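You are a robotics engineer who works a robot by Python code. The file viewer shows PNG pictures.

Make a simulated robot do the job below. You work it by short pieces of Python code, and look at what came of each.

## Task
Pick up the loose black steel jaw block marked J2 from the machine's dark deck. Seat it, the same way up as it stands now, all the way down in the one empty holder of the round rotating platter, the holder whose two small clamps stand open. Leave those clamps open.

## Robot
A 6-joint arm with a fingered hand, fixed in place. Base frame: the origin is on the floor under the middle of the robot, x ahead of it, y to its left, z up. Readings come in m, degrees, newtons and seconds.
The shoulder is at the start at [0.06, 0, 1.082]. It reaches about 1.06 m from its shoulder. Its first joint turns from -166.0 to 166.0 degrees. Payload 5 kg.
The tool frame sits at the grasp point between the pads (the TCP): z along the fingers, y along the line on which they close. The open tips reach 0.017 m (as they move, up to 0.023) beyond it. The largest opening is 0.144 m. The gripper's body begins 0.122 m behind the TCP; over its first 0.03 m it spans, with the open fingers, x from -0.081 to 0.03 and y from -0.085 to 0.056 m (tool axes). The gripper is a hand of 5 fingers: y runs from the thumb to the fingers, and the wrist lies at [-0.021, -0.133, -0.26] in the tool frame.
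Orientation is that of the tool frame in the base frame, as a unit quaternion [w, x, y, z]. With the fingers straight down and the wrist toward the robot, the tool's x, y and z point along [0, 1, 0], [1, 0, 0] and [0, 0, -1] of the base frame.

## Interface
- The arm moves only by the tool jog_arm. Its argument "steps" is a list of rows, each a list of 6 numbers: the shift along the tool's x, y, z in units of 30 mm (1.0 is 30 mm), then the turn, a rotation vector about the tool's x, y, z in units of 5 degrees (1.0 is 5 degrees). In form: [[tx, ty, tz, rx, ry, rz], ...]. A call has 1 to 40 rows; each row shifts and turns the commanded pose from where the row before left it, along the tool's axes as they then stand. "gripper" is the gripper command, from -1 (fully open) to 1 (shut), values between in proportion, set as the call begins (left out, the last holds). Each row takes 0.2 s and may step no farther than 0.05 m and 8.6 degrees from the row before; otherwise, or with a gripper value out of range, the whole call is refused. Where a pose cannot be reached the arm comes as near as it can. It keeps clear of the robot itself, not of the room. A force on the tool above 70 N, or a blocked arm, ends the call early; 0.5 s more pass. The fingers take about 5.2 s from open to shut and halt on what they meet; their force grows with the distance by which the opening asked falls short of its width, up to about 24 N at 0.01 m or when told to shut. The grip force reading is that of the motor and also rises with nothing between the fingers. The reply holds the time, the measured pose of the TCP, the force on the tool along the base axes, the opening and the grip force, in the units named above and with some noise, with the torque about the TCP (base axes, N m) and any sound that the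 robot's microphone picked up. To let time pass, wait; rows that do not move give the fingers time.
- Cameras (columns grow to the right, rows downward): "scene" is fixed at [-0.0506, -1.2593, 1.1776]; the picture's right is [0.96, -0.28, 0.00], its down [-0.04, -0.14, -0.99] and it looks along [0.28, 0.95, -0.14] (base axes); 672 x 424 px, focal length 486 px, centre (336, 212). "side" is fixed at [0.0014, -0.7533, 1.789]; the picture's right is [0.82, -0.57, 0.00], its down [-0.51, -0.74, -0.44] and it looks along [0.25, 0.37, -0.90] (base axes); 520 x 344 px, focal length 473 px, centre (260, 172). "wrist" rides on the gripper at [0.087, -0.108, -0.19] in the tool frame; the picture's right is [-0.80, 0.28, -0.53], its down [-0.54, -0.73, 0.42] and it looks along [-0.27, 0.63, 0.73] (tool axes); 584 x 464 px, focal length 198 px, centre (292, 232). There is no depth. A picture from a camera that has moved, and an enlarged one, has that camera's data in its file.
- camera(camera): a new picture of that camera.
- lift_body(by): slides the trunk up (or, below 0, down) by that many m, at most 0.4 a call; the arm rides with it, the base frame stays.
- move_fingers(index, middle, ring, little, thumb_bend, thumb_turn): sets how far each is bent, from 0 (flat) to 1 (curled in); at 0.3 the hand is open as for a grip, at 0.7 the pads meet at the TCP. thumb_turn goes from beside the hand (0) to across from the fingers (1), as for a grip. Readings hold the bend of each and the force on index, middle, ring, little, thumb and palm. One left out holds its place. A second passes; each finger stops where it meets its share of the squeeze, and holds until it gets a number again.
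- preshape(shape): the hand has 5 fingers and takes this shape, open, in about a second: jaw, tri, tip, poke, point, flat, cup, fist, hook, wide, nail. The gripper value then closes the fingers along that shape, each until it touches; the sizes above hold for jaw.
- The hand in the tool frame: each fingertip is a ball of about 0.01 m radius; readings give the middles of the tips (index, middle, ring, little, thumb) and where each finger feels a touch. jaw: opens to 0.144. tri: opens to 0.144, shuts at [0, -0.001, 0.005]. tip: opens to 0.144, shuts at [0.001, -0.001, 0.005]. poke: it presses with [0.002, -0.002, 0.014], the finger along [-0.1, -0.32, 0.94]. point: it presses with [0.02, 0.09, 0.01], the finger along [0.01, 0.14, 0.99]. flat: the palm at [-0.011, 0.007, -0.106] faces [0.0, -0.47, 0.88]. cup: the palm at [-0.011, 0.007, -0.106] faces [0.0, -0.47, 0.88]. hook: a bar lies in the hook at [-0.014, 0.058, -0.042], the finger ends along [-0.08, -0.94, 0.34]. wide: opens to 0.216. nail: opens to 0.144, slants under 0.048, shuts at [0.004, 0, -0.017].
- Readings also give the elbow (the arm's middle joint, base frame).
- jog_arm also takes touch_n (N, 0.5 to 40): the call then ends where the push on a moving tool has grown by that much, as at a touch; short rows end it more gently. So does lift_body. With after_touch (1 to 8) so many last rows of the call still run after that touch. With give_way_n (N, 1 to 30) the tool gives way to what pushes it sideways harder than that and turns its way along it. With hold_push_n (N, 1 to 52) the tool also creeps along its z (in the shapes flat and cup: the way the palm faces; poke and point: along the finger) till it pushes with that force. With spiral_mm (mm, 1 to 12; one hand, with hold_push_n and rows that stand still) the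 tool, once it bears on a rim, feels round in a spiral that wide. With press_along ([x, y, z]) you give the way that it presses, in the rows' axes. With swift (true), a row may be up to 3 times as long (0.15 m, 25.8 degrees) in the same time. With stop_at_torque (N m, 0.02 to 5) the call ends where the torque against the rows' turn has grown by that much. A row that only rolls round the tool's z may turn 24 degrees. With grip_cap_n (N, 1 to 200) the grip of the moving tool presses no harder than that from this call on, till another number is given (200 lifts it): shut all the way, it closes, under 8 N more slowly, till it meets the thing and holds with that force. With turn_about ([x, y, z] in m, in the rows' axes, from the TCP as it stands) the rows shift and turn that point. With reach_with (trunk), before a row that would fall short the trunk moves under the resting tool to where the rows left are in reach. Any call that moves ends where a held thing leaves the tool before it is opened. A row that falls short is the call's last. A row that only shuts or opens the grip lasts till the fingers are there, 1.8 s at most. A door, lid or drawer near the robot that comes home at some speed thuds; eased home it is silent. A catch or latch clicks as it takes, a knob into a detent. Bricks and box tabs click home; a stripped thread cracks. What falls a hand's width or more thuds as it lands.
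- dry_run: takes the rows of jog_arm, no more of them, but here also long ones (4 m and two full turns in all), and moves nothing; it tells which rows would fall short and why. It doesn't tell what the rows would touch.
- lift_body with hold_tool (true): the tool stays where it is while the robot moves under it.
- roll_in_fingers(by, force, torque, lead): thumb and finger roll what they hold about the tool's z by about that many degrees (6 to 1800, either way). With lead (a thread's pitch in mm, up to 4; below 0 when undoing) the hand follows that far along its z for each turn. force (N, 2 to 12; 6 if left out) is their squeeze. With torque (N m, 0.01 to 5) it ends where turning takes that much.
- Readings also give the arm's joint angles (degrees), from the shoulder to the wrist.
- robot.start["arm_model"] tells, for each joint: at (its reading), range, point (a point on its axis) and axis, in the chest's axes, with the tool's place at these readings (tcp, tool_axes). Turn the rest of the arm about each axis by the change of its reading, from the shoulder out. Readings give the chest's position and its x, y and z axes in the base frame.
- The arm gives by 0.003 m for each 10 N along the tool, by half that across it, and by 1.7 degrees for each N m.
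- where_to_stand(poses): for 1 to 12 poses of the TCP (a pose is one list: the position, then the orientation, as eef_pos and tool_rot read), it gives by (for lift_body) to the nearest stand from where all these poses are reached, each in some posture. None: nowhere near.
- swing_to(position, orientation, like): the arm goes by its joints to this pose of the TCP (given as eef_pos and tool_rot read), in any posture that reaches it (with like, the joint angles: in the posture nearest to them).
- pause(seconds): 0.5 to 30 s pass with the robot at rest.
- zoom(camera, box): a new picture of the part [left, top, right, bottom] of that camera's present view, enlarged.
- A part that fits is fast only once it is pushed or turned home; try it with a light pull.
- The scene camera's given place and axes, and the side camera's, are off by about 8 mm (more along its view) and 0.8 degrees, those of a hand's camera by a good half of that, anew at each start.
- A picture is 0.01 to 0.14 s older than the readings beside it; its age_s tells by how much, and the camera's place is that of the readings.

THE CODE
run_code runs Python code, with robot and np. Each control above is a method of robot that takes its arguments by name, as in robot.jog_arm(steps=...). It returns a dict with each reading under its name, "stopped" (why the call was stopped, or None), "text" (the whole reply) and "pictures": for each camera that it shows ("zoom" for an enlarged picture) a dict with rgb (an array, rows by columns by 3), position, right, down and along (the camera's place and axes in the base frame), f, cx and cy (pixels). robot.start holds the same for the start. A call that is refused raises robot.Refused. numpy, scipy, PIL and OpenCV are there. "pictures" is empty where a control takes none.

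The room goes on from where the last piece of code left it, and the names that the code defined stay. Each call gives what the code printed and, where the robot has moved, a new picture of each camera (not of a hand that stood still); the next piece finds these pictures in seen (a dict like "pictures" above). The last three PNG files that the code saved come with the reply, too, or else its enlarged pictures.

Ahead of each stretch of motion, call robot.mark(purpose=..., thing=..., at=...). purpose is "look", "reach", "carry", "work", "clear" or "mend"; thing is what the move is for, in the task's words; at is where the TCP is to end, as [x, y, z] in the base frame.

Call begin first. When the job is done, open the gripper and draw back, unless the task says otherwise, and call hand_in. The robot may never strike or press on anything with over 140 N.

Request:
begin()

```text
The code runs in /workdir/runs/start0.
time_s: 0.0
eef_pos: [0.2593, -0.3737, 1.2624]
tool_rot: [0.0, 0.706, 0.708, -0.001]
force: [-0.7, 0.0, -0.5]
wrist_torque: [-0.05, 0.0, 0.03]
opening: 0.1439
gripper_force: 0.0
shape: jaw
bend: [0.3, 0.3, 0.3, 0.3, 0.3, 0.97]
finger forces: [0.0, 0.1, 0.0, 0.1, 0.0, 0.0]
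fingertips: [[0.0087, 0.0804, 0.005], [-0.0158, 0.0826, 0.0062], [-0.0382, 0.0833, 0.0], [-0.061, 0.08, -0.0257], [-0.0005, -0.0823, 0.0031]]
joint angles: [80.4, -6.7, 0.0, 90.3, 1.5, 108.6, -113.4]
elbow: [0.0575, 0.0054, 1.4389]
trunk travel left (down, up): [-0.491, 0.099]
chest position: [-0.0007, -0.0019, 1.0812]
chest axes: [[1.0, 0.0, 0.0001], [0.0, 1.0, 0.0005], [-0.0001, -0.0005, 1.0]]
at 0 s; pictures: scene, wrist, side
```

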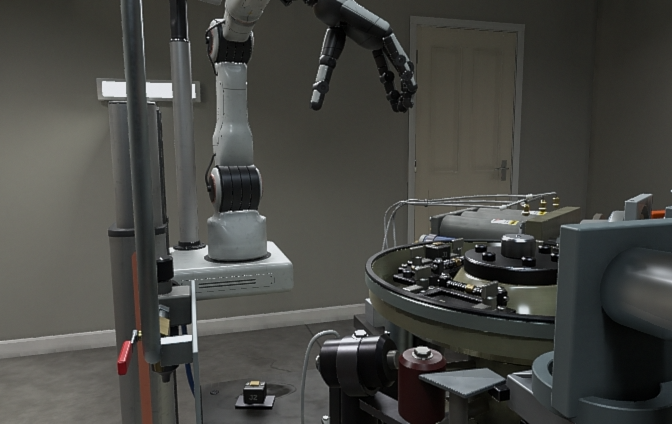

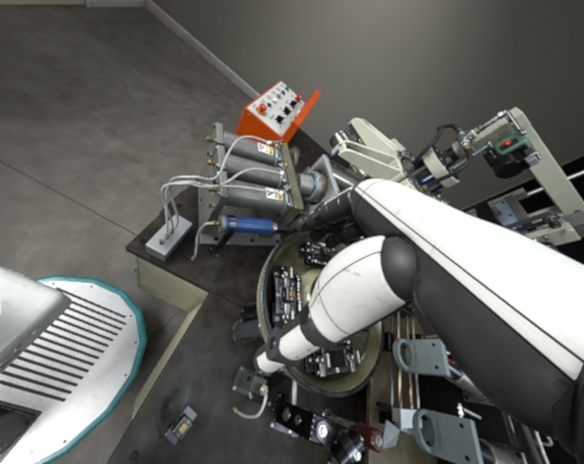

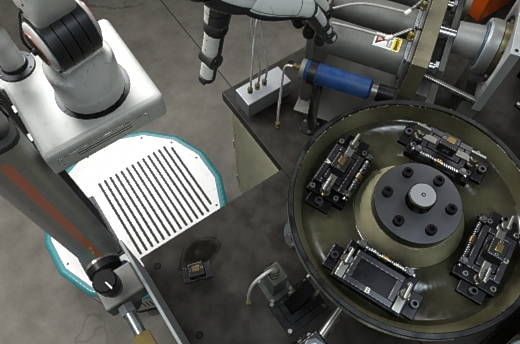

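```python
from PIL import Image
import json
print(robot.start.keys())
print(robot.start['arm_model'])
for k,v in robot.start['pictures'].items():
    print(k,{a:b for a,b in v.items() if a!='rgb'})
def Z(cam,box,name):
    r=robot.zoom(camera=cam,box=box)
    p=r['pictures']['zoom']
    Image.fromarray(p['rgb']).save(name)
    print(name,p['rgb'].shape,{a:b for a,b in p.items() if a!='rgb'})
    return p
z1=Z('side',[165,245,235,295],'z1.png')
z2=Z('side',[315,225,435,330],'z2.png')
z3=Z('scene',[220,365,295,420],'z3.png')
```

```text
dict_keys(['stopped', 'text', 'time_s', 'eef_pos', 'tool_rot', 'force', 'wrist_torque', 'opening', 'gripper_force', 'shape', 'bend', 'finger forces', 'fingertips', 'joint angles', 'elbow', 'trunk travel left (down, up)', 'chest position', 'chest axes', 'pictures', 'arm_model'])
{'at': [80.42, -6.75, 0.0, 90.33, 1.54, 108.65, -113.36], 'range': [[-164.0, 164.0], [-84.0, 118.0], [0.0, 0.0], [2.0, 147.0], [-164.0, 164.0], [-164.0, 164.0], [-172.0, 172.0]], 'point': [[0.0601, 0.0004, -0.1714], [0.0601, 0.0005, 0.0002], [0.0581, 0.0129, 0.1056], [0.0597, 0.0033, 0.3561], [0.0807, -0.121, 0.4097], [0.1268, -0.3943, 0.441], [0.169, -0.3944, 0.3851]], 'axis': [[-0.0001, -0.0005, -1.0], [0.9861, 0.1664, -0.0002], [0.0, 0.0, 0.0], [0.9861, 0.1664, -0.0002], [0.1654, -0.9798, 0.1122], [0.9358, -0.3435, 0.0791], [0.6018, -0.0005, -0.7986]], 'slides': [False, False, False, False, False, False, False], 'tcp': [0.2602, -0.3732, 0.1808], 'tool_axes': [[0.0002, 1.0, -0.0005], [1.0, -0.0002, 0.0], [0.0, -0.0005, -1.0]]}
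scene {'position': array([-0.0506, -1.2593,  1.1776]), 'right': array([ 0.9601, -0.2796,  0.    ]), 'down': array([-0.0393, -0.135 , -0.9901]), 'along': array([ 0.2768,  0.9506, -0.1406]), 'f': 486.4, 'cx': 336.0, 'cy': 212.0, 'age_s': 0.035}
wrist {'position': array([ 0.152 , -0.2887,  1.4513]), 'right': array([ 0.2845, -0.7965,  0.5336]), 'down': array([-0.7248, -0.543 , -0.4241]), 'along': array([ 0.6275, -0.266 , -0.7317]), 'f': 198.1, 'cx': 292.0, 'cy': 232.0, 'age_s': 0.029}
side {'position': array([ 1.400e-03, -7.533e-01,  1.789e+00]), 'right': array([ 0.8226, -0.5686,  0.    ]), 'down': array([-0.5095, -0.7371, -0.444 ]), 'along': array([ 0.2525,  0.3653, -0.896 ]), 'f': 472.6, 'cx': 260.0, 'cy': 172.0, 'age_s': 0.037}
z1.png (344, 520, 3) {'position': array([ 1.400e-03, -7.533e-01,  1.789e+00]), 'right': array([ 0.8226, -0.5686,  0.    ]), 'down': array([-0.5095, -0.7371, -0.444 ]), 'along': array([ 0.2525,  0.3653, -0.896 ]), 'f': 3251.3, 'cx': 672.8, 'cy': -502.2, 'age_s': 0.037}
z2.png (344, 520, 3) {'position': array([ 1.400e-03, -7.533e-01,  1.789e+00]), 'right': array([ 0.8226, -0.5686,  0.    ]), 'down': array([-0.5095, -0.7371, -0.444 ]), 'along': array([ 0.2525,  0.3653, -0.896 ]), 'f': 1548.2, 'cx': -116.8, 'cy': -173.6, 'age_s': 0.037}
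z3.png (424, 672, 3) {'position': array([-0.0506, -1.2593,  1.1776]), 'right': array([ 0.9601, -0.2796,  0.    ]), 'down': array([-0.0393, -0.135 , -0.9901]), 'along': array([ 0.2768,  0.9506, -0.1406]), 'f': 3749.6, 'cx': 941.2, 'cy': -1179.5, 'age_s': 0.035}
at 0 s; pictures: z1.png, z2.png, z3.png
```

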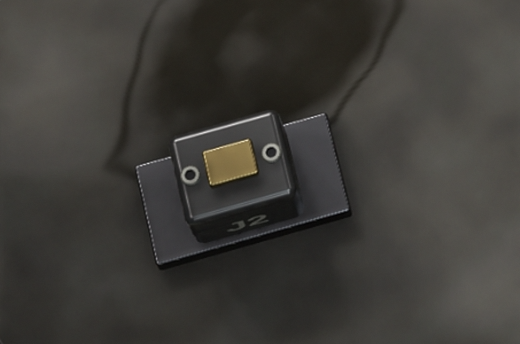

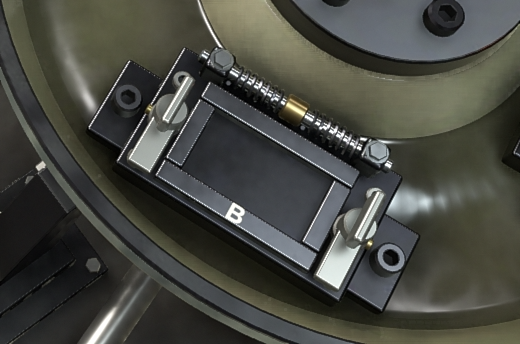

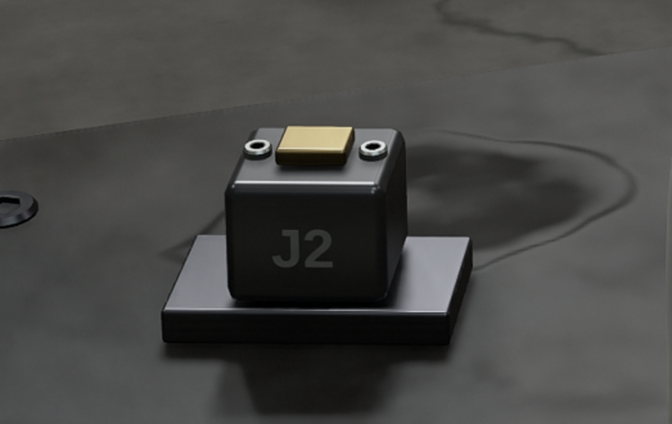

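```python
z4=Z('scene',[385,240,525,328],'z4.png')
z5=Z('side',[280,90,520,344],'z5.png')
z6=Z('wrist',[145,390,215,450],'z6.png')
```

```text
z4.png (424, 672, 3) {'position': array([-0.0506, -1.2593,  1.1776]), 'right': array([ 0.9601, -0.2796,  0.    ]), 'down': array([-0.0393, -0.135 , -0.9901]), 'along': array([ 0.2768,  0.9506, -0.1406]), 'f': 2334.7, 'cx': -235.2, 'cy': -133.6, 'age_s': 0.035}
z5.png (344, 520, 3) {'position': array([ 1.400e-03, -7.533e-01,  1.789e+00]), 'right': array([ 0.8226, -0.5686,  0.    ]), 'down': array([-0.5095, -0.7371, -0.444 ]), 'along': array([ 0.2525,  0.3653, -0.896 ]), 'f': 640.0, 'cx': 167.9, 'cy': 111.1, 'age_s': 0.037}
z6.png (464, 584, 3) {'position': array([ 0.152 , -0.2887,  1.4513]), 'right': array([ 0.2845, -0.7965,  0.5336]), 'down': array([-0.7248, -0.543 , -0.4241]), 'along': array([ 0.6275, -0.266 , -0.7317]), 'f': 1532.2, 'cx': 1158.1, 'cy': -1221.9, 'age_s': 0.029}
at 0 s; pictures: z4.png, z5.png, z6.png
```

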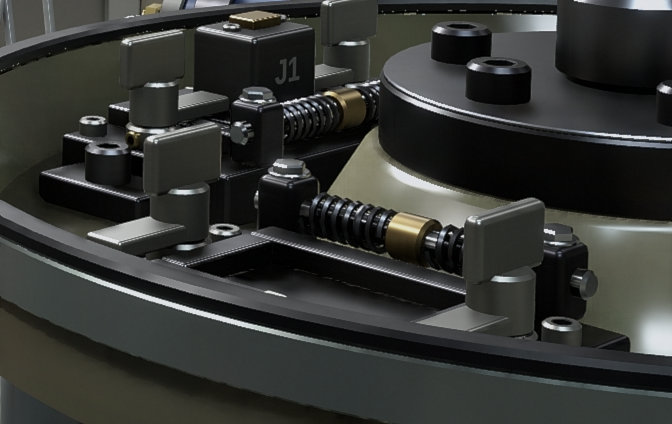

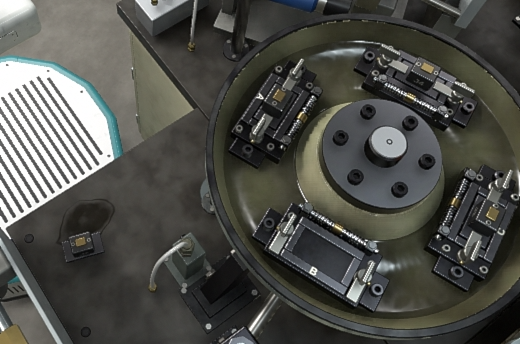

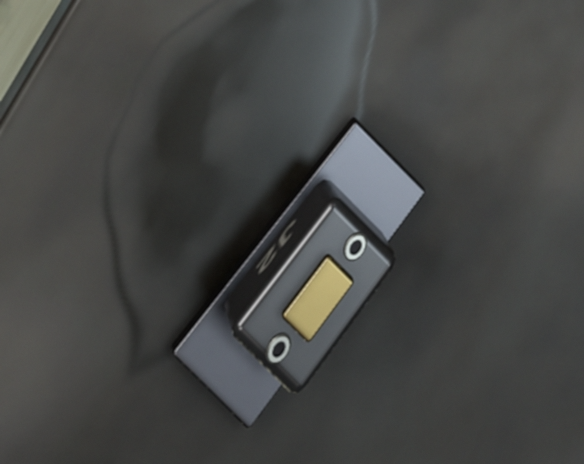

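```python
z7=Z('wrist',[290,320,380,392],'z7.png')
z8=Z('side',[395,115,495,190],'z8.png')
z9=Z('side',[295,130,385,215],'z9.png')
```

```text
z7.png (464, 584, 3) {'position': array([ 0.152 , -0.2887,  1.4513]), 'right': array([ 0.2845, -0.7965,  0.5336]), 'down': array([-0.7248, -0.543 , -0.4241]), 'along': array([ 0.6275, -0.266 , -0.7317]), 'f': 1276.8, 'cx': 14.9, 'cy': -567.1, 'age_s': 0.029}
z8.png (344, 520, 3) {'position': array([ 1.400e-03, -7.533e-01,  1.789e+00]), 'right': array([ 0.8226, -0.5686,  0.    ]), 'down': array([-0.5095, -0.7371, -0.444 ]), 'along': array([ 0.2525,  0.3653, -0.896 ]), 'f': 2167.5, 'cx': -588.5, 'cy': 261.4, 'age_s': 0.037}
z9.png (344, 520, 3) {'position': array([ 1.400e-03, -7.533e-01,  1.789e+00]), 'right': array([ 0.8226, -0.5686,  0.    ]), 'down': array([-0.5095, -0.7371, -0.444 ]), 'along': array([ 0.2525,  0.3653, -0.896 ]), 'f': 1912.5, 'cx': -63.8, 'cy': 170.0, 'age_s': 0.037}
at 0 s; pictures: z7.png, z8.png, z9.png
```

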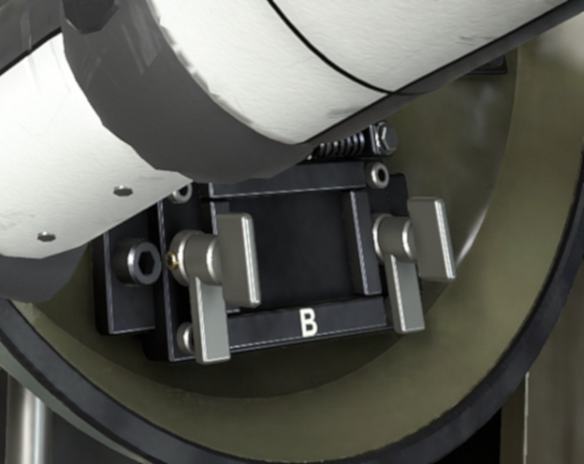

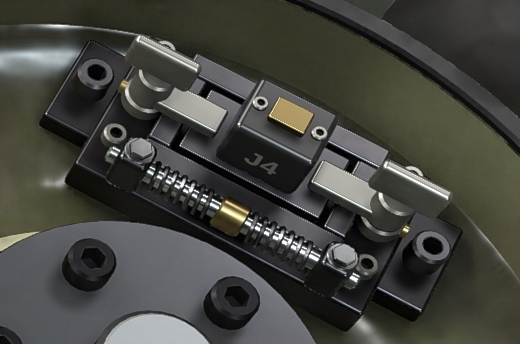

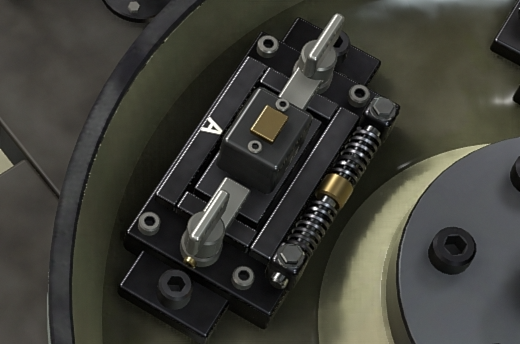

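```python
np.set_printoptions(precision=4,suppress=True)
def ray(p,uv):
    d=np.array(p['along'])+np.array(p['right'])*(uv[0]-p['cx'])/p['f']+np.array(p['down'])*(uv[1]-p['cy'])/p['f']
    return np.array(p['position']),d/np.linalg.norm(d)
def tri(obs):
    A=np.zeros((3,3));b=np.zeros(3)
    rs=[ray(p,uv) for p,uv in obs]
    for o,d in rs:
        M=np.eye(3)-np.outer(d,d);A+=M;b+=M@o
    X=np.linalg.solve(A,b)
    return X,np.array([np.linalg.norm(np.cross(X-o,d)) for o,d in rs])
def proj(p,X):
    v=np.array(X)-p['position'];z=v@p['along']
    return np.stack([p['cx']+p['f']*(v@p['right'])/z,p['cy']+p['f']*(v@p['down'])/z],-1)
def onz(p,uv,z):
    o,d=ray(p,uv);return o+d*(z-o[2])/d[2]
B={'sL':[(z1,(190,175)),(z3,(258,147)),(z6,(279,349))],
'sR':[(z1,(271,152)),(z3,(373,148)),(z6,(355,246))],
'fBL':[(z1,(136,167)),(z3,(197,236)),(z6,(174,351))],
'fBR':[(z1,(326,114)),(z3,(472,237)),(z6,(355,121))],
'fFR':[(z1,(350,209)),(z3,(449,314)),(z6,(424,191))],
'fFL':[(z1,(158,264)),(z3,(162,311)),(z6,(248,427))]}
for k,o in B.items():
    print(k,*tri(o),'|',tri(o[:2])[0],tri(o[1:])[0])
H={'hexL':[(z2,(220,60)),(z4,(288,164))],
'hexR':[(z2,(377,152)),(z4,(558,229)),(z7,(386,137))],
'brass':[(z2,(294,108)),(z4,(412,236))],
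'B':[(z2,(235,213)),(z4,(275,295)),(z7,(308,322))],
'screwR':[(z2,(374,195)),(z4,(561,325)),(z7,(379,175))],
'screwL':[(z2,(181,78)),(z4,(225,230)),(z7,(180,190))],
'wingL':[(z2,(177,97)),(z4,(186,131)),(z7,(252,259))],
'wingR':[(z2,(368,219)),(z4,(508,207)),(z7,(446,238))],
}
for k,o in H.items():
    print(k,*tri(o),'|',tri(o[:2])[0])
```

```text
sL [ 0.0242 -0.4538  0.7672] [0.0068 0.0037 0.0049] | [ 0.0256 -0.4443  0.7581] [ 0.0227 -0.459   0.7658]
sR [ 0.0492 -0.4619  0.7672] [0.0066 0.0036 0.0048] | [ 0.0508 -0.4527  0.7584] [ 0.0477 -0.467   0.7659]
fBL [ 0.0118 -0.4319  0.7359] [0.0066 0.0035 0.0047] | [ 0.013  -0.4225  0.7269] [ 0.0104 -0.4368  0.7348]
fBR [ 0.0724 -0.452   0.7367] [0.0061 0.0033 0.0044] | [ 0.0742 -0.4434  0.7283] [ 0.071  -0.4566  0.7356]
fFR [ 0.062  -0.4837  0.7371] [0.0065 0.0035 0.0047] | [ 0.0639 -0.4749  0.728 ] [ 0.0605 -0.4886  0.736 ]
fFL [ 0.0013 -0.4634  0.7364] [0.0065 0.0036 0.0047] | [ 0.0025 -0.4544  0.7273] [-0.0002 -0.4682  0.7353]
hexL [ 0.2946 -0.6446  0.9894] [0.0013 0.0013] | [ 0.2946 -0.6446  0.9894]
hexR [ 0.3267 -0.7329  0.995 ] [0.0033 0.0031 0.0033] | [ 0.3294 -0.7295  0.9909]
brass [ 0.3134 -0.6857  0.9776] [0.0022 0.0022] | [ 0.3134 -0.6857  0.9776]
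B [ 0.2509 -0.7155  0.9785] [0.0044 0.0035 0.0042] | [ 0.2539 -0.711   0.9732]
screwR [ 0.3175 -0.7492  0.9751] [0.0042 0.0038 0.0042] | [ 0.3209 -0.745   0.9698]
screwL [ 0.2745 -0.6434  0.9743] [0.0052 0.0044 0.0048] | [ 0.2781 -0.6374  0.9681]
wingL [ 0.2548 -0.6549  1.0095] [0.005  0.0046 0.005 ] | [ 0.258  -0.6491  1.0034]
wingR [ 0.2947 -0.7559  1.0102] [0.003  0.003  0.0036] | [ 0.2967 -0.7529  1.0062]
at 0 s; pictures: none, as the robot has not moved
```

```python
z10=Z('side',[0,140,310,344],'z10.png')
z11=Z('scene',[80,220,400,424],'z11.png')
z12=Z('wrist',[0,240,300,464],'z12.png')
```

```text
z10.png (344, 520, 3) {'position': array([ 0.0014, -0.7533,  1.789 ]), 'right': array([ 0.8226, -0.5686,  0.    ]), 'down': array([-0.5095, -0.7371, -0.444 ]), 'along': array([ 0.2525,  0.3653, -0.896 ]), 'f': 792.7, 'cx': 436.1, 'cy': 55.5, 'age_s': 0.037}
z11.png (424, 672, 3) {'position': array([-0.0506, -1.2593,  1.1776]), 'right': array([ 0.9601, -0.2796,  0.    ]), 'down': array([-0.0393, -0.135 , -0.9901]), 'along': array([ 0.2768,  0.9506, -0.1406]), 'f': 1010.9, 'cx': 535.5, 'cy': -16.6, 'age_s': 0.035}
z12.png (464, 584, 3) {'position': array([ 0.152 , -0.2887,  1.4513]), 'right': array([ 0.2845, -0.7965,  0.5336]), 'down': array([-0.7248, -0.543 , -0.4241]), 'along': array([ 0.6275, -0.266 , -0.7317]), 'f': 385.7, 'cx': 568.4, 'cy': 12.4, 'age_s': 0.029}
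at 0 s; pictures: z10.png, z11.png, z12.png
```

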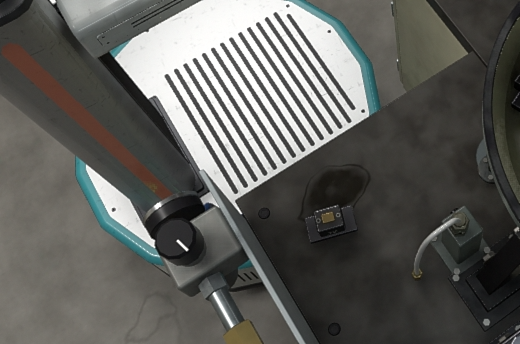

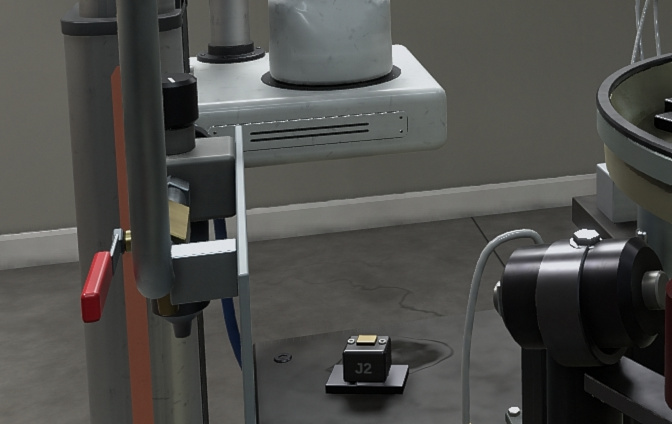

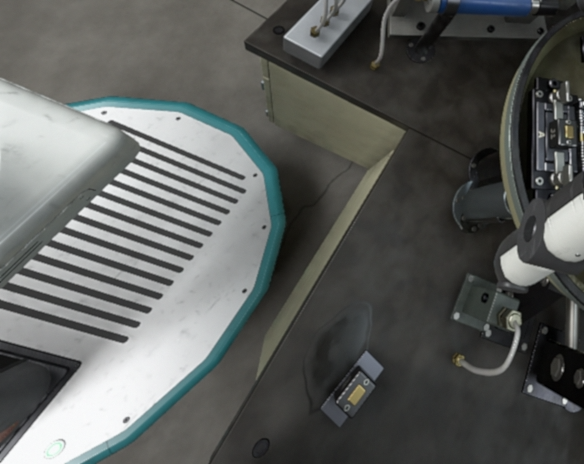

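```python
print('plate far top',tri([(z10,(202,172)),(z11,(238,126))]))
print('knob',tri([(z10,(178,240)),(z11,(172,78))]))
print('deck bolt',tri([(z10,(264,213)),(z11,(283,358)),(z12,(261,447))]))
print('hose top',tri([(z10,(459,222)),(z11,(535,240)),(z12,(514,320))]))
print('hose end',tri([(z10,(417,274)),(z12,(457,359))]))
print('plate near top', onz(z11,(244,272),0.965))
print('bracket', onz(z11,(172,258),0.975), onz(z11,(150,270),0.965))
S=robot.start['pictures']
for uv in [(289,200),(300,150),(350,110),(420,102),(300,260),(350,318),(420,342)]:
    print(uv,onz(S['side'],uv,0.975))
from scipy.spatial.transform import Rotation as Rot
from scipy.optimize import least_squares
AM=robot.start['arm_model']
def fk(q,chest=np.array([-0.0007,-0.0019,1.0812])):
    R=np.eye(3);t=np.zeros(3);pts=[]
    for i in range(7):
        a=np.array(AM['axis'][i]);p=np.array(AM['point'][i])
        pts.append(R@p+t+chest)
        if np.linalg.norm(a)<.5: continue
        Ri=Rot.from_rotvec(a/np.linalg.norm(a)*np.radians(q[i]-AM['at'][i])).as_matrix()
        t=R@(p-Ri@p)+t;R=R@Ri
    return R@np.array(AM['tcp'])+t+chest,R@np.array(AM['tool_axes']).T,np.array(pts)
def Rdown(yaw):
    y=np.array([np.cos(np.radians(yaw)),np.sin(np.radians(yaw)),0]);z=np.array([0,0,-1.]);return np.stack([np.cross(y,z),y,z],1)
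def quat(R):
    q=Rot.from_matrix(R).as_quat();return [q[3],q[0],q[1],q[2]]
def q2R(q): return Rot.from_quat([q[1],q[2],q[3],q[0]]).as_matrix()
idx=[0,1,3,4,5,6]
def ik(P,R,q0,chest=np.array([-0.0007,-0.0019,1.0812])):
    def f(x):
        q=np.zeros(7);q[idx]=x
        p,r,_=fk(q,chest);return np.r_[(p-P)*100,Rot.from_matrix(r@R.T).as_rotvec()*30]
    lo=np.array(AM['range'])[idx,0];hi=np.array(AM['range'])[idx,1]
    s=least_squares(f,np.clip(np.array(q0)[idx],lo+.1,hi-.1),bounds=(lo,hi))
    q=np.zeros(7);q[idx]=s.x;return q,np.linalg.norm(s.fun)
def follow(q,P0,y0,P1,y1,n=12):
    out=[]
    for s in np.linspace(0,1,n+1)[1:]:
        q,e=ik(np.array(P0)*(1-s)+np.array(P1)*s,Rdown(y0*(1-s)+y1*s),q);out.append(e)
    return q,max(out)
P0=np.array(robot.start['eef_pos'])
for yp,ypl in [(71.6,21.6),(-108.4,-158.4),(-108.4,21.6),(-18.4,-68.4),(-18.4,111.6)]:
    print('---',yp,ypl)
    q,e=follow(AM['at'],P0,0,[0.037,-0.458,1.0],yp);print(q,e)
    q,e=follow(q,[0.037,-0.458,1.0],yp,[0.037,-0.458,0.755],yp);print(q,e,fk(q)[2][[3,5,6]].ravel())
    q,e=follow(q,[0.037,-0.458,0.755],yp,[0.037,-0.458,1.08],yp);print(q,e)
    q,e=follow(q,[0.037,-0.458,1.08],yp,[0.276,-0.705,1.0],ypl);print(q,e,fk(q)[2][[3,5,6]].ravel())
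```

```text
plate far top (array([-0.0586, -0.3748,  0.933 ]), array([0.0018, 0.0018]))
knob (array([-0.1057, -0.4528,  0.9964]), array([0.0009, 0.0009]))
deck bolt (array([-0.0301, -0.3914,  0.7279]), array([0.0071, 0.0037, 0.0051]))
hose top (array([ 0.1535, -0.5765,  0.8863]), array([0.0023, 0.0056, 0.0034]))
hose end (array([ 0.0944, -0.5753,  0.7585]), array([0.0004, 0.0004]))
plate near top [-0.0563 -0.7607  0.965 ]
bracket [-0.0897 -0.7575  0.975 ] [-0.1013 -0.7451  0.965 ]
(289, 200) [ 0.2422 -0.5002  0.975 ]
(300, 150) [ 0.323  -0.4264  0.975 ]
(350, 110) [ 0.4639 -0.4096  0.975 ]
(420, 102) [ 0.596  -0.4768  0.975 ]
(300, 260) [ 0.1904 -0.6037  0.975 ]
(350, 318) [ 0.1997 -0.7302  0.975 ]
(420, 342) [ 0.2695 -0.8245  0.975 ]
--- 71.6 21.6
[  84.0769   17.2105    0.      100.8025  -25.8773  100.6771 -172.    ] 13.609742203603336
[  86.4905   42.0308    0.      100.4549  -17.7213   76.5503 -172.    ] 13.165183903246593 [ 0.0757 -0.2667  1.318   0.0928 -0.5472  1.0166  0.0951 -0.515   0.9545]
[  83.2286   11.5484    0.       97.4338  -28.7146  108.8937 -172.    ] 15.524021064447819
[  82.7768   70.4291    0.       11.7646   -8.3389  127.5732 -142.7864] 13.684131068119246 [ 0.103  -0.345   1.1631  0.1534 -0.7429  1.2578  0.1936 -0.7309  1.2017]
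--- -108.4 -158.4
[ 90.1132 -14.4413   0.     134.8144 -32.9796  30.4369  29.9426] 5.948585802905193e-11
[  90.0957   21.5373    0.      141.5015 -155.1756   24.8225  159.1996] 2.3633795922220263e-10 [ 0.0592 -0.1676  1.3961  0.0589 -0.3248  1.0153  0.0456 -0.3647  0.9593]
[ 90.1137 -19.1535   0.     126.9817 -29.3245  44.1407  17.5729] 1.1806881478346788e-10
[ 62.3414  52.5244   0.      43.6943 -71.1174 107.6266  64.1947] 2.153729026588365e-11 [ 0.2008 -0.2711  1.2656  0.3921 -0.636   1.2603  0.3529 -0.6516  1.2043]
--- -108.4 21.6
[ 90.1132 -14.4413   0.     134.8144 -32.9796  30.4369  29.9426] 5.948585802905193e-11
[  90.0957   21.5373    0.      141.5015 -155.1756   24.8225  159.1996] 2.3633795922220263e-10 [ 0.0592 -0.1676  1.3961  0.0589 -0.3248  1.0153  0.0456 -0.3647  0.9593]
[ 90.1137 -19.1535   0.     126.9817 -29.3245  44.1407  17.5729] 1.1806881478346788e-10
[  82.7768   70.4288    0.       11.7651   -8.3387  127.5729 -142.7863] 2.305308515756901 [ 0.103  -0.345   1.1631  0.1534 -0.7429  1.2578  0.1936 -0.7309  1.2017]
--- -18.4 -68.4
[ 109.7004    7.51      0.      111.8429   17.7552   80.0859 -132.4122] 2.9094643935126776e-14
[ 109.6999   33.5555    0.      117.3724   42.0697   53.9687 -152.0094] 3.835069061723287e-14 [-0.0175 -0.2161  1.3546 -0.0962 -0.4361  1.0152 -0.0563 -0.4494  0.9593]
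[ 109.7002    3.4187    0.      104.9546   11.3419   90.8974 -129.221 ] 5.1567679266983596e-14
[ 75.8959  29.5647   0.      81.3386  -1.3402  37.8628 -22.8121] 6.134756992842165e-11 [ 0.1103 -0.2036  1.3698  0.207  -0.5888  1.2602  0.2226 -0.6281  1.2043]
--- -18.4 111.6
[ 109.7004    7.51      0.      111.8429   17.7552   80.0859 -132.4122] 2.9094643935126776e-14
[ 109.6999   33.5555    0.      117.3724   42.0697   53.9687 -152.0094] 3.835069061723287e-14 [-0.0175 -0.2161  1.3546 -0.0962 -0.4361  1.0152 -0.0563 -0.4494  0.9593]
[ 109.7002    3.4187    0.      104.9546   11.3419   90.8974 -129.221 ] 5.1567679266983596e-14
[  61.2177   40.7173    0.       69.4824  -36.6573   91.4575 -172.    ] 24.99848515156038 [ 0.1848 -0.2296  1.3241  0.3767 -0.5789  1.2193  0.363  -0.5773  1.1506]
at 0 s; pictures: none, as the robot has not moved
```

```python
hand0=Z('scene',[280,0,470,120],'h0.png')
robot.mark(purpose='reach',thing='black steel jaw block J2',at=[0.040,-0.459,0.757])
r=robot.preshape(shape='tri');print(r['text'])
hand1=Z('scene',[280,0,470,120],'h1.png')
hand2=Z('side',[180,0,350,112],'h2.png')
```

```text
h0.png (424, 672, 3) {'position': array([-0.0506, -1.2593,  1.1776]), 'right': array([ 0.9601, -0.2796,  0.    ]), 'down': array([-0.0393, -0.135 , -0.9901]), 'along': array([ 0.2768,  0.9506, -0.1406]), 'f': 1718.6, 'cx': 198.2, 'cy': 749.1, 'age_s': 0.035}
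time_s: 0.9
eef_pos: [0.2593, -0.3733, 1.2622]
tool_rot: [0.0, 0.707, 0.707, -0.001]
force: [0.0, 0.0, -0.3]
wrist_torque: [-0.01, 0.03, 0.01]
opening: 0.1425
gripper_force: 0.0
shape: tri
bend: [0.31, 0.3, 0.94, 0.93, 0.31, 0.97]
finger forces: [0.0, 0.0, 0.0, 0.0, 0.0, 0.1]
fingertips: [[0.0114, 0.0811, 0.0045], [-0.0124, 0.0819, 0.0064], [-0.0366, -0.0102, -0.0764], [-0.0519, -0.0134, -0.0796], [-0.0005, -0.0823, 0.0031]]
joint angles: [80.4, -6.8, 0.0, 90.5, 1.6, 108.5, -113.3]
elbow: [0.0565, 0.0046, 1.4384]
trunk travel left (down, up): [-0.491, 0.099]
chest position: [-0.0008, -0.0019, 1.0812]
chest axes: [[1.0, 0.0, 0.0002], [0.0, 1.0, 0.0005], [-0.0002, -0.0005, 1.0]]
h1.png (424, 672, 3) {'position': array([-0.0506, -1.2593,  1.1776]), 'right': array([ 0.9601, -0.2796,  0.    ]), 'down': array([-0.0393, -0.135 , -0.9901]), 'along': array([ 0.2768,  0.9506, -0.1406]), 'f': 1718.6, 'cx': 198.2, 'cy': 749.1, 'age_s': 0.033}
h2.png (344, 520, 3) {'position': array([ 0.0014, -0.7533,  1.789 ]), 'right': array([ 0.8226, -0.5686,  0.    ]), 'down': array([-0.5095, -0.7371, -0.444 ]), 'along': array([ 0.2525,  0.3653, -0.896 ]), 'f': 1445.5, 'cx': 244.7, 'cy': 526.1, 'age_s': 0.035}
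at 1 s; pictures: scene, wrist, side, h0.png, h1.png, h2.png
```

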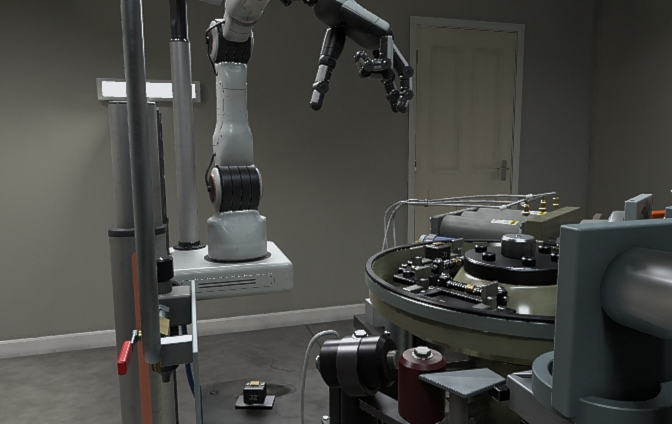

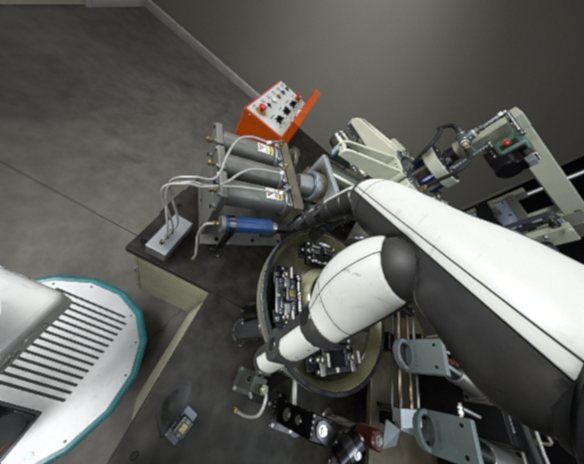

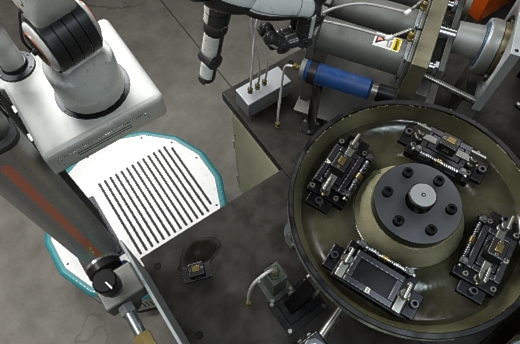

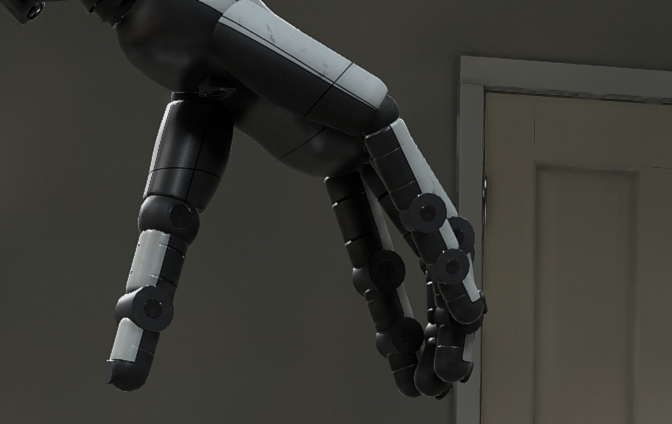

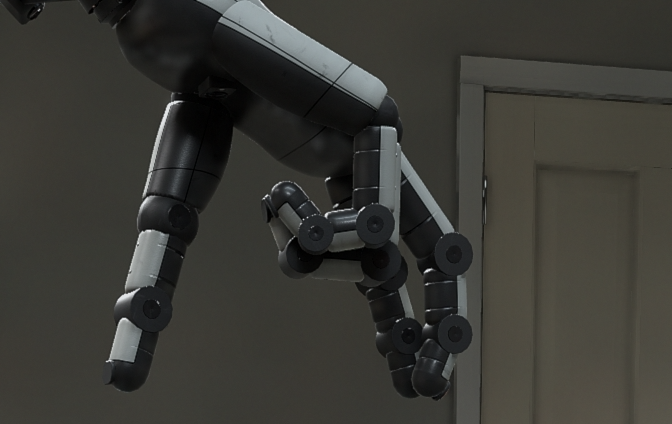

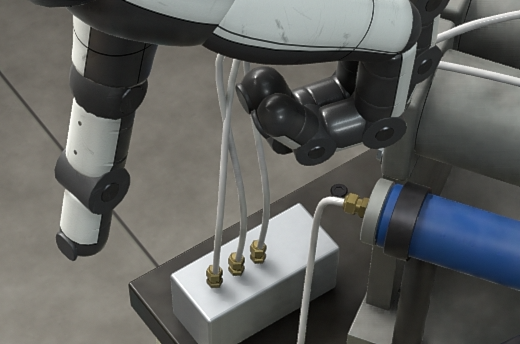

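```python
last=r
VIEWS={}
def ZZ(cam,box,name,n=3,gain=1.0,save=True,scale=2):
    ims=[]
    for i in range(n):
        rr=robot.zoom(camera=cam,box=[float(b) for b in box]);p=rr['pictures']['zoom'];ims.append(p['rgb'].astype(float))
    p=dict(p);p['rgb']=np.mean(ims,0);p['cam']=cam
    p['pos']=np.array(rr.get('eef_pos',last['eef_pos']));p['rot']=np.array(rr.get('tool_rot',last['tool_rot']))
    p['tips']=np.array(rr.get('fingertips',last['fingertips']))
    VIEWS[name]=p
    if save: show(p,name,scale=scale)
    return p
def show(p,name,scale=2,gamma=0.7):
    im=(255*(p['rgb']/255.)**gamma).clip(0,255).astype(np.uint8)
    im=Image.fromarray(im);im=im.resize((im.width*scale,im.height*scale),Image.BICUBIC);im.save(name+'.png')
rr=robot.zoom(camera='side',box=[0,0,100,100]);print(rr.keys())
for uv in [(201,98),(351,186),(167,160),(317,252),(214,111),(183,165),(335,182),(305,240)]:
    print(uv,onz(z2,uv,0.973))
print(onz(z10,(237,203),0.72),onz(z10,(318,344),0.72),onz(z10,(204,172),0.933),onz(z10,(311,344),0.933))
ZZ('side',[333,247,420,305],'sH');ZZ('scene',[405,255,517,326],'cH');ZZ('side',[455,215,520,290],'sC')
```

```text
dict_keys(['stopped', 'text', '3.44 times; it has an f, cx and cy of its own', 'pictures'])
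(201, 98) [ 0.2796 -0.6534  0.973 ]
(351, 186) [ 0.314  -0.7351  0.973 ]
(167, 160) [ 0.2429 -0.6692  0.973 ]
(317, 252) [ 0.2763 -0.7506  0.973 ]
(214, 111) [ 0.2807 -0.6629  0.973 ]
(183, 165) [ 0.2482 -0.6761  0.973 ]
(335, 182) [ 0.3085 -0.7287  0.973 ]
(305, 240) [ 0.2752 -0.7425  0.973 ]
[-0.052  -0.3481  0.72  ] [-0.0547 -0.5696  0.72  ] [-0.0549 -0.3762  0.933 ] [-0.0494 -0.6021  0.933 ]
at 1 s; pictures: sH.png, cH.png, sC.png
```

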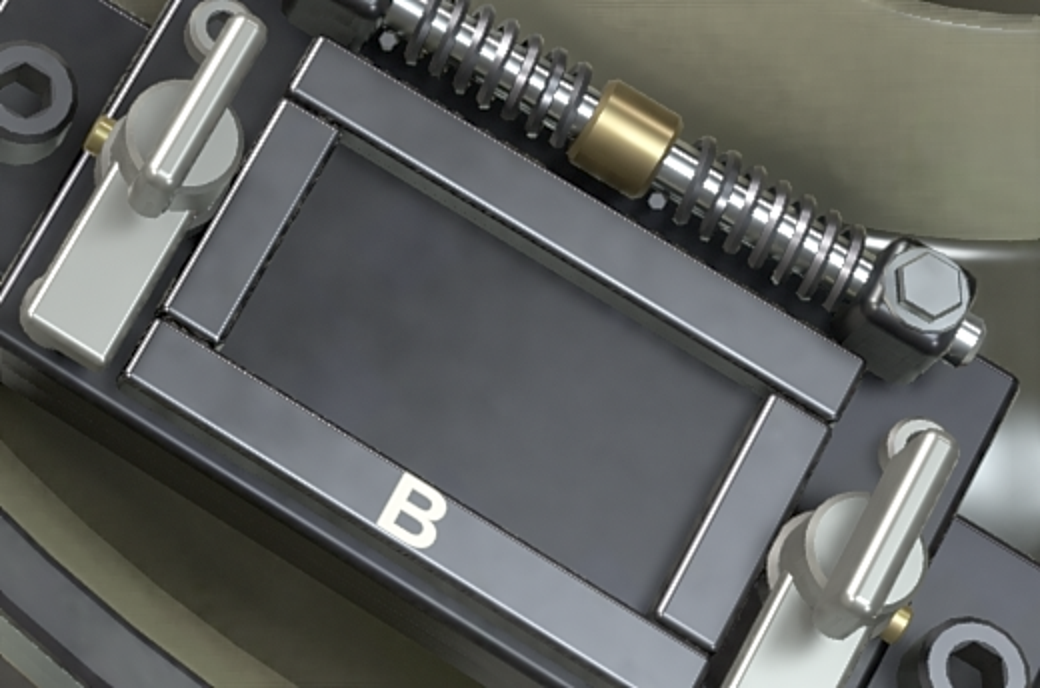

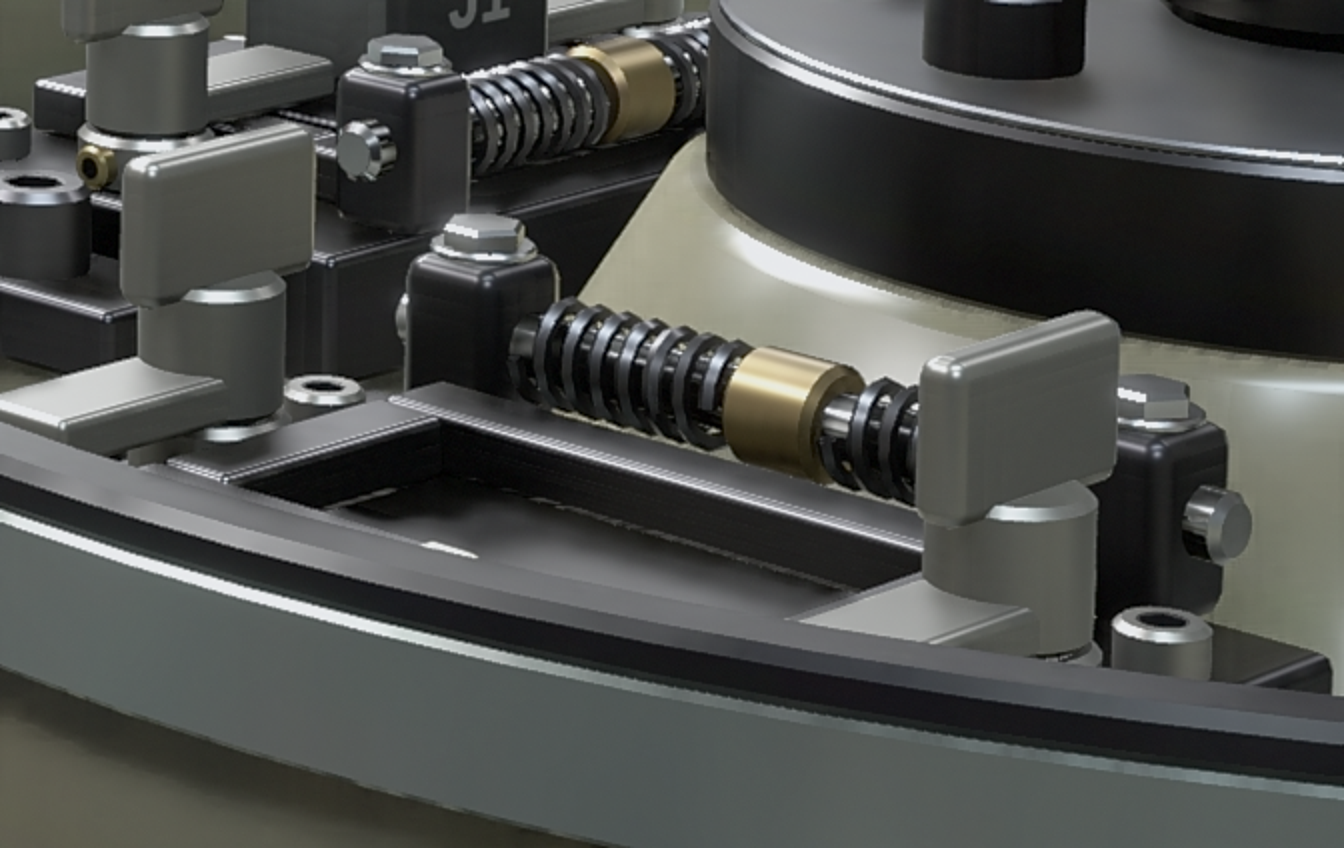

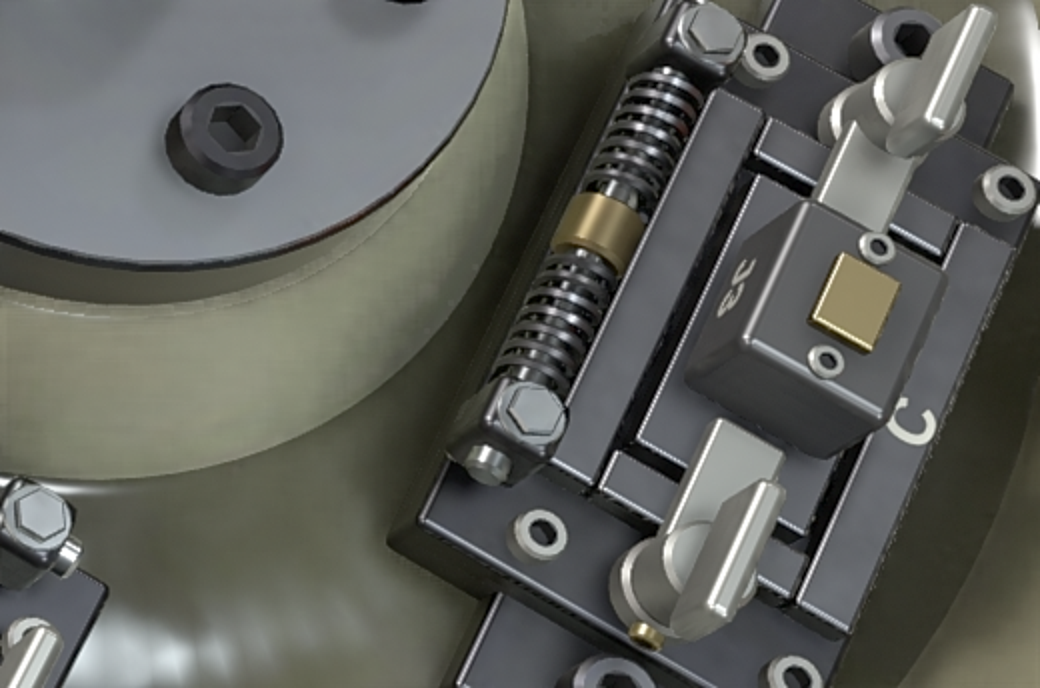

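```python
from scipy.spatial.transform import Slerp
ZZ('wrist',[135,200,235,280],'w0M',save=False);ZZ('wrist',[215,320,312,397],'w0T',save=False);ZZ('wrist',[120,387,217,464],'w0B',save=False);ZZ('wrist',[285,320,382,397],'w0H',save=False);ZZ('wrist',[250,235,350,335],'w0A',save=False)
TILT=12.
def Rg(yaw,tilt=TILT):
    return Rdown(yaw)@Rot.from_rotvec([0,-np.radians(tilt),0]).as_matrix()
print(Rg(-108.4))
def cur():
    return np.array(last['eef_pos']),q2R(last['tool_rot'])
def rows_from(poses,start=None):
    P,R=start if start is not None else cur();rows=[]
    for p,r_ in poses:
        rows.append(list(map(float,np.r_[R.T@(p-P)/0.03,np.degrees(Rot.from_matrix(R.T@r_).as_rotvec())/5])));P,R=p,r_
    return rows
def ease(t,a=0.25):
    t=np.clip(t,0,1);v=1/(1-a)
    return np.where(t<a,v*t*t/(2*a),np.where(t>1-a,1-v*(1-t)**2/(2*a),v*(t-a/2)))
def bez(C,n,a=0.25):
    from math import comb
    C=np.array(C,float);k=len(C)-1;u=np.linspace(0,1,400)
    X=sum(comb(k,i)*((1-u)**(k-i)*u**i)[:,None]*C[i] for i in range(k+1))
    L=np.r_[0,np.cumsum(np.linalg.norm(np.diff(X,axis=0),axis=1))]
    s=ease(np.arange(1,n+1)/n,a)*L[-1]
    return np.stack([np.interp(s,L,X[:,j]) for j in range(3)],1)
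def path(C,R0,R1,n,t0=0,t1=1):
    X=bez(C,n);t=np.arange(1,n+1)/n
    Rs=Slerp([0,1],Rot.from_matrix([R0,R1]))(np.clip(ease((t-t0)/(t1-t0)),0,1)).as_matrix()
    return list(zip(X,Rs))
P,R=cur()
G=np.array([0.037,-0.458,0.757]);R1=Rg(-108.4)
P1=G-R1[:,2]*0.115
pp=path([P,[0.15,-0.46,1.22],G-R1[:,2]*0.33,P1],R,R1,26,0,0.8)
rows=rows_from(pp)
q=np.array(last['joint angles'])
for (p,r_),row in zip(pp+[(G,R1)],rows+[[0]*6]):
    q,e=ik(p,r_,q);print(p,q.round(0),round(e,2),'cam',p+r_@[0.087,-0.108,-0.19],round(np.linalg.norm(row[:3])*30),round(np.linalg.norm(row[3:])*5,1))
print(robot.dry_run(steps=rows_from(pp+[(G,R1)]))['text'])
```

```text
[[ 0.9281 -0.3156 -0.1973]
 [-0.3088 -0.9489  0.0656]
 [-0.2079  0.     -0.9781]]
[ 0.2579 -0.3744  1.2616] [  81.   -7.    0.   91.    2.  108. -113.] 0.0 cam [ 0.1514 -0.2857  1.4517] 2 0.7
[ 0.2537 -0.3778  1.2599] [  81.   -8.    0.   91.    2.  107. -111.] 0.0 cam [ 0.151  -0.2849  1.4501] 6 2.0
[ 0.2466 -0.3832  1.2567] [  82.   -8.    0.   92.    2.  104. -108.] 0.0 cam [ 0.1508 -0.2838  1.4471] 9 3.4
[ 0.237  -0.3907  1.2518] [  83.   -9.    0.   94.    3.  100. -104.] 0.0 cam [ 0.1511 -0.2827  1.4423] 13 4.7
[ 0.2248 -0.4     1.2444] [ 84. -11.   0.  96.   3.  96. -98.] 0.0 cam [ 0.1528 -0.2822  1.4348] 17 6.0
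[ 0.2104 -0.4106  1.2338] [ 85. -12.   0.  99.   4.  90. -92.] 0.0 cam [ 0.1556 -0.2834  1.4239] 21 6.9
[ 0.1946 -0.4218  1.2195] [ 86. -13.   0. 102.   4.  84. -85.] 0.0 cam [ 0.1579 -0.2873  1.409 ] 24 7.0
[ 0.1796 -0.4318  1.2029] [ 86. -14.   0. 105.   3.  77. -78.] 0.0 cam [ 0.1618 -0.2924  1.3915] 25 7.0
[ 0.1657 -0.4405  1.1846] [ 87. -15.   0. 108.   3.  71. -70.] 0.0 cam [ 0.1674 -0.2984  1.372 ] 25 7.0
[ 0.1532 -0.4478  1.1648] [ 86. -16.   0. 112.   1.  64. -61.] 0.0 cam [ 0.1744 -0.3053  1.3508] 25 7.0
[ 0.1417 -0.4538  1.1439] [ 86. -17.   0. 115.  -2.  58. -51.] 0.0 cam [ 0.1824 -0.3133  1.3282] 25 7.0
[ 0.1314 -0.4586  1.1222] [ 84. -17.   0. 118.  -7.  52. -39.] 0.0 cam [ 0.1911 -0.3225  1.3046] 25 7.0
[ 0.122  -0.4623  1.0999] [ 83. -17.   0. 121. -13.  47. -26.] 0.0 cam [ 0.2    -0.333   1.2801] 25 7.0
[ 0.1134 -0.4652  1.077 ] [ 81. -16.   0. 124. -21.  43. -11.] 0.0 cam [ 0.2088 -0.3447  1.2551] 25 7.0
[ 0.1055 -0.4673  1.0539] [ 80. -14.   0. 126. -31.  41.   6.] 0.0 cam [ 0.217  -0.3576  1.2296] 25 7.0
[ 0.0983 -0.4687  1.0305] [ 78. -12.   0. 128. -41.  41.  22.] 0.0 cam [ 0.2242 -0.3715  1.2038] 25 6.9
[ 0.0915 -0.4694  1.0069] [ 77. -10.   0. 129. -50.  41.  35.] 0.0 cam [ 0.2284 -0.3842  1.1781] 25 5.8
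[ 0.0852 -0.4697  0.9831] [ 76.  -7.   0. 131. -56.  41.  46.] 0.0 cam [ 0.2297 -0.3942  1.1528] 25 4.4
[ 0.0793 -0.4695  0.9593] [ 76.  -4.   0. 132. -61.  40.  54.] 0.0 cam [ 0.2285 -0.4012  1.1279] 25 3.1
[ 0.0739 -0.4689  0.9359] [ 76.  -2.   0. 133. -66.  39.  62.] 0.0 cam [ 0.2256 -0.4047  1.1038] 24 1.7
[ 0.0693 -0.4681  0.9156] [ 77.   0.   0. 134. -70.  37.  68.] 0.0 cam [ 0.2217 -0.405   1.0834] 21 0.4
[ 0.0658 -0.4673  0.899 ] [ 77.   2.   0. 135. -74.  35.  73.] 0.0 cam [ 0.2181 -0.4042  1.0668] 17 0.0
[ 0.0631 -0.4666  0.8861] [ 78.   4.   0. 136. -77.  34.  77.] 0.0 cam [ 0.2154 -0.4035  1.0539] 13 0.0
[ 0.0612 -0.466   0.8769] [ 78.   5.   0. 136. -80.  33.  80.] 0.0 cam [ 0.2135 -0.4029  1.0446] 9 0.0
[ 0.0601 -0.4657  0.8713] [ 78.   6.   0. 137. -81.  32.  82.] 0.0 cam [ 0.2124 -0.4025  1.0391] 6 0.0
[ 0.0597 -0.4655  0.8695] [ 78.   6.   0. 137. -82.  32.  83.] 0.0 cam [ 0.212  -0.4024  1.0372] 2 0.0
[ 0.037 -0.458  0.757] [  81.   23.    0.  138. -122.   32.  124.] 0.0 cam [ 0.1893 -0.3949  0.9248] 0 0.0
every row is in reach
fingertips at the last pose, as now bent (base frame): [[0.023, -0.538, 0.749], [-0.001, -0.531, 0.753], [0.023, -0.443, 0.838], [0.01, -0.435, 0.846], [0.064, -0.379, 0.754]]
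at 1 s; pictures: scene, wrist, side, 041_zoom.png, 042_zoom.png, 043_zoom.png
```

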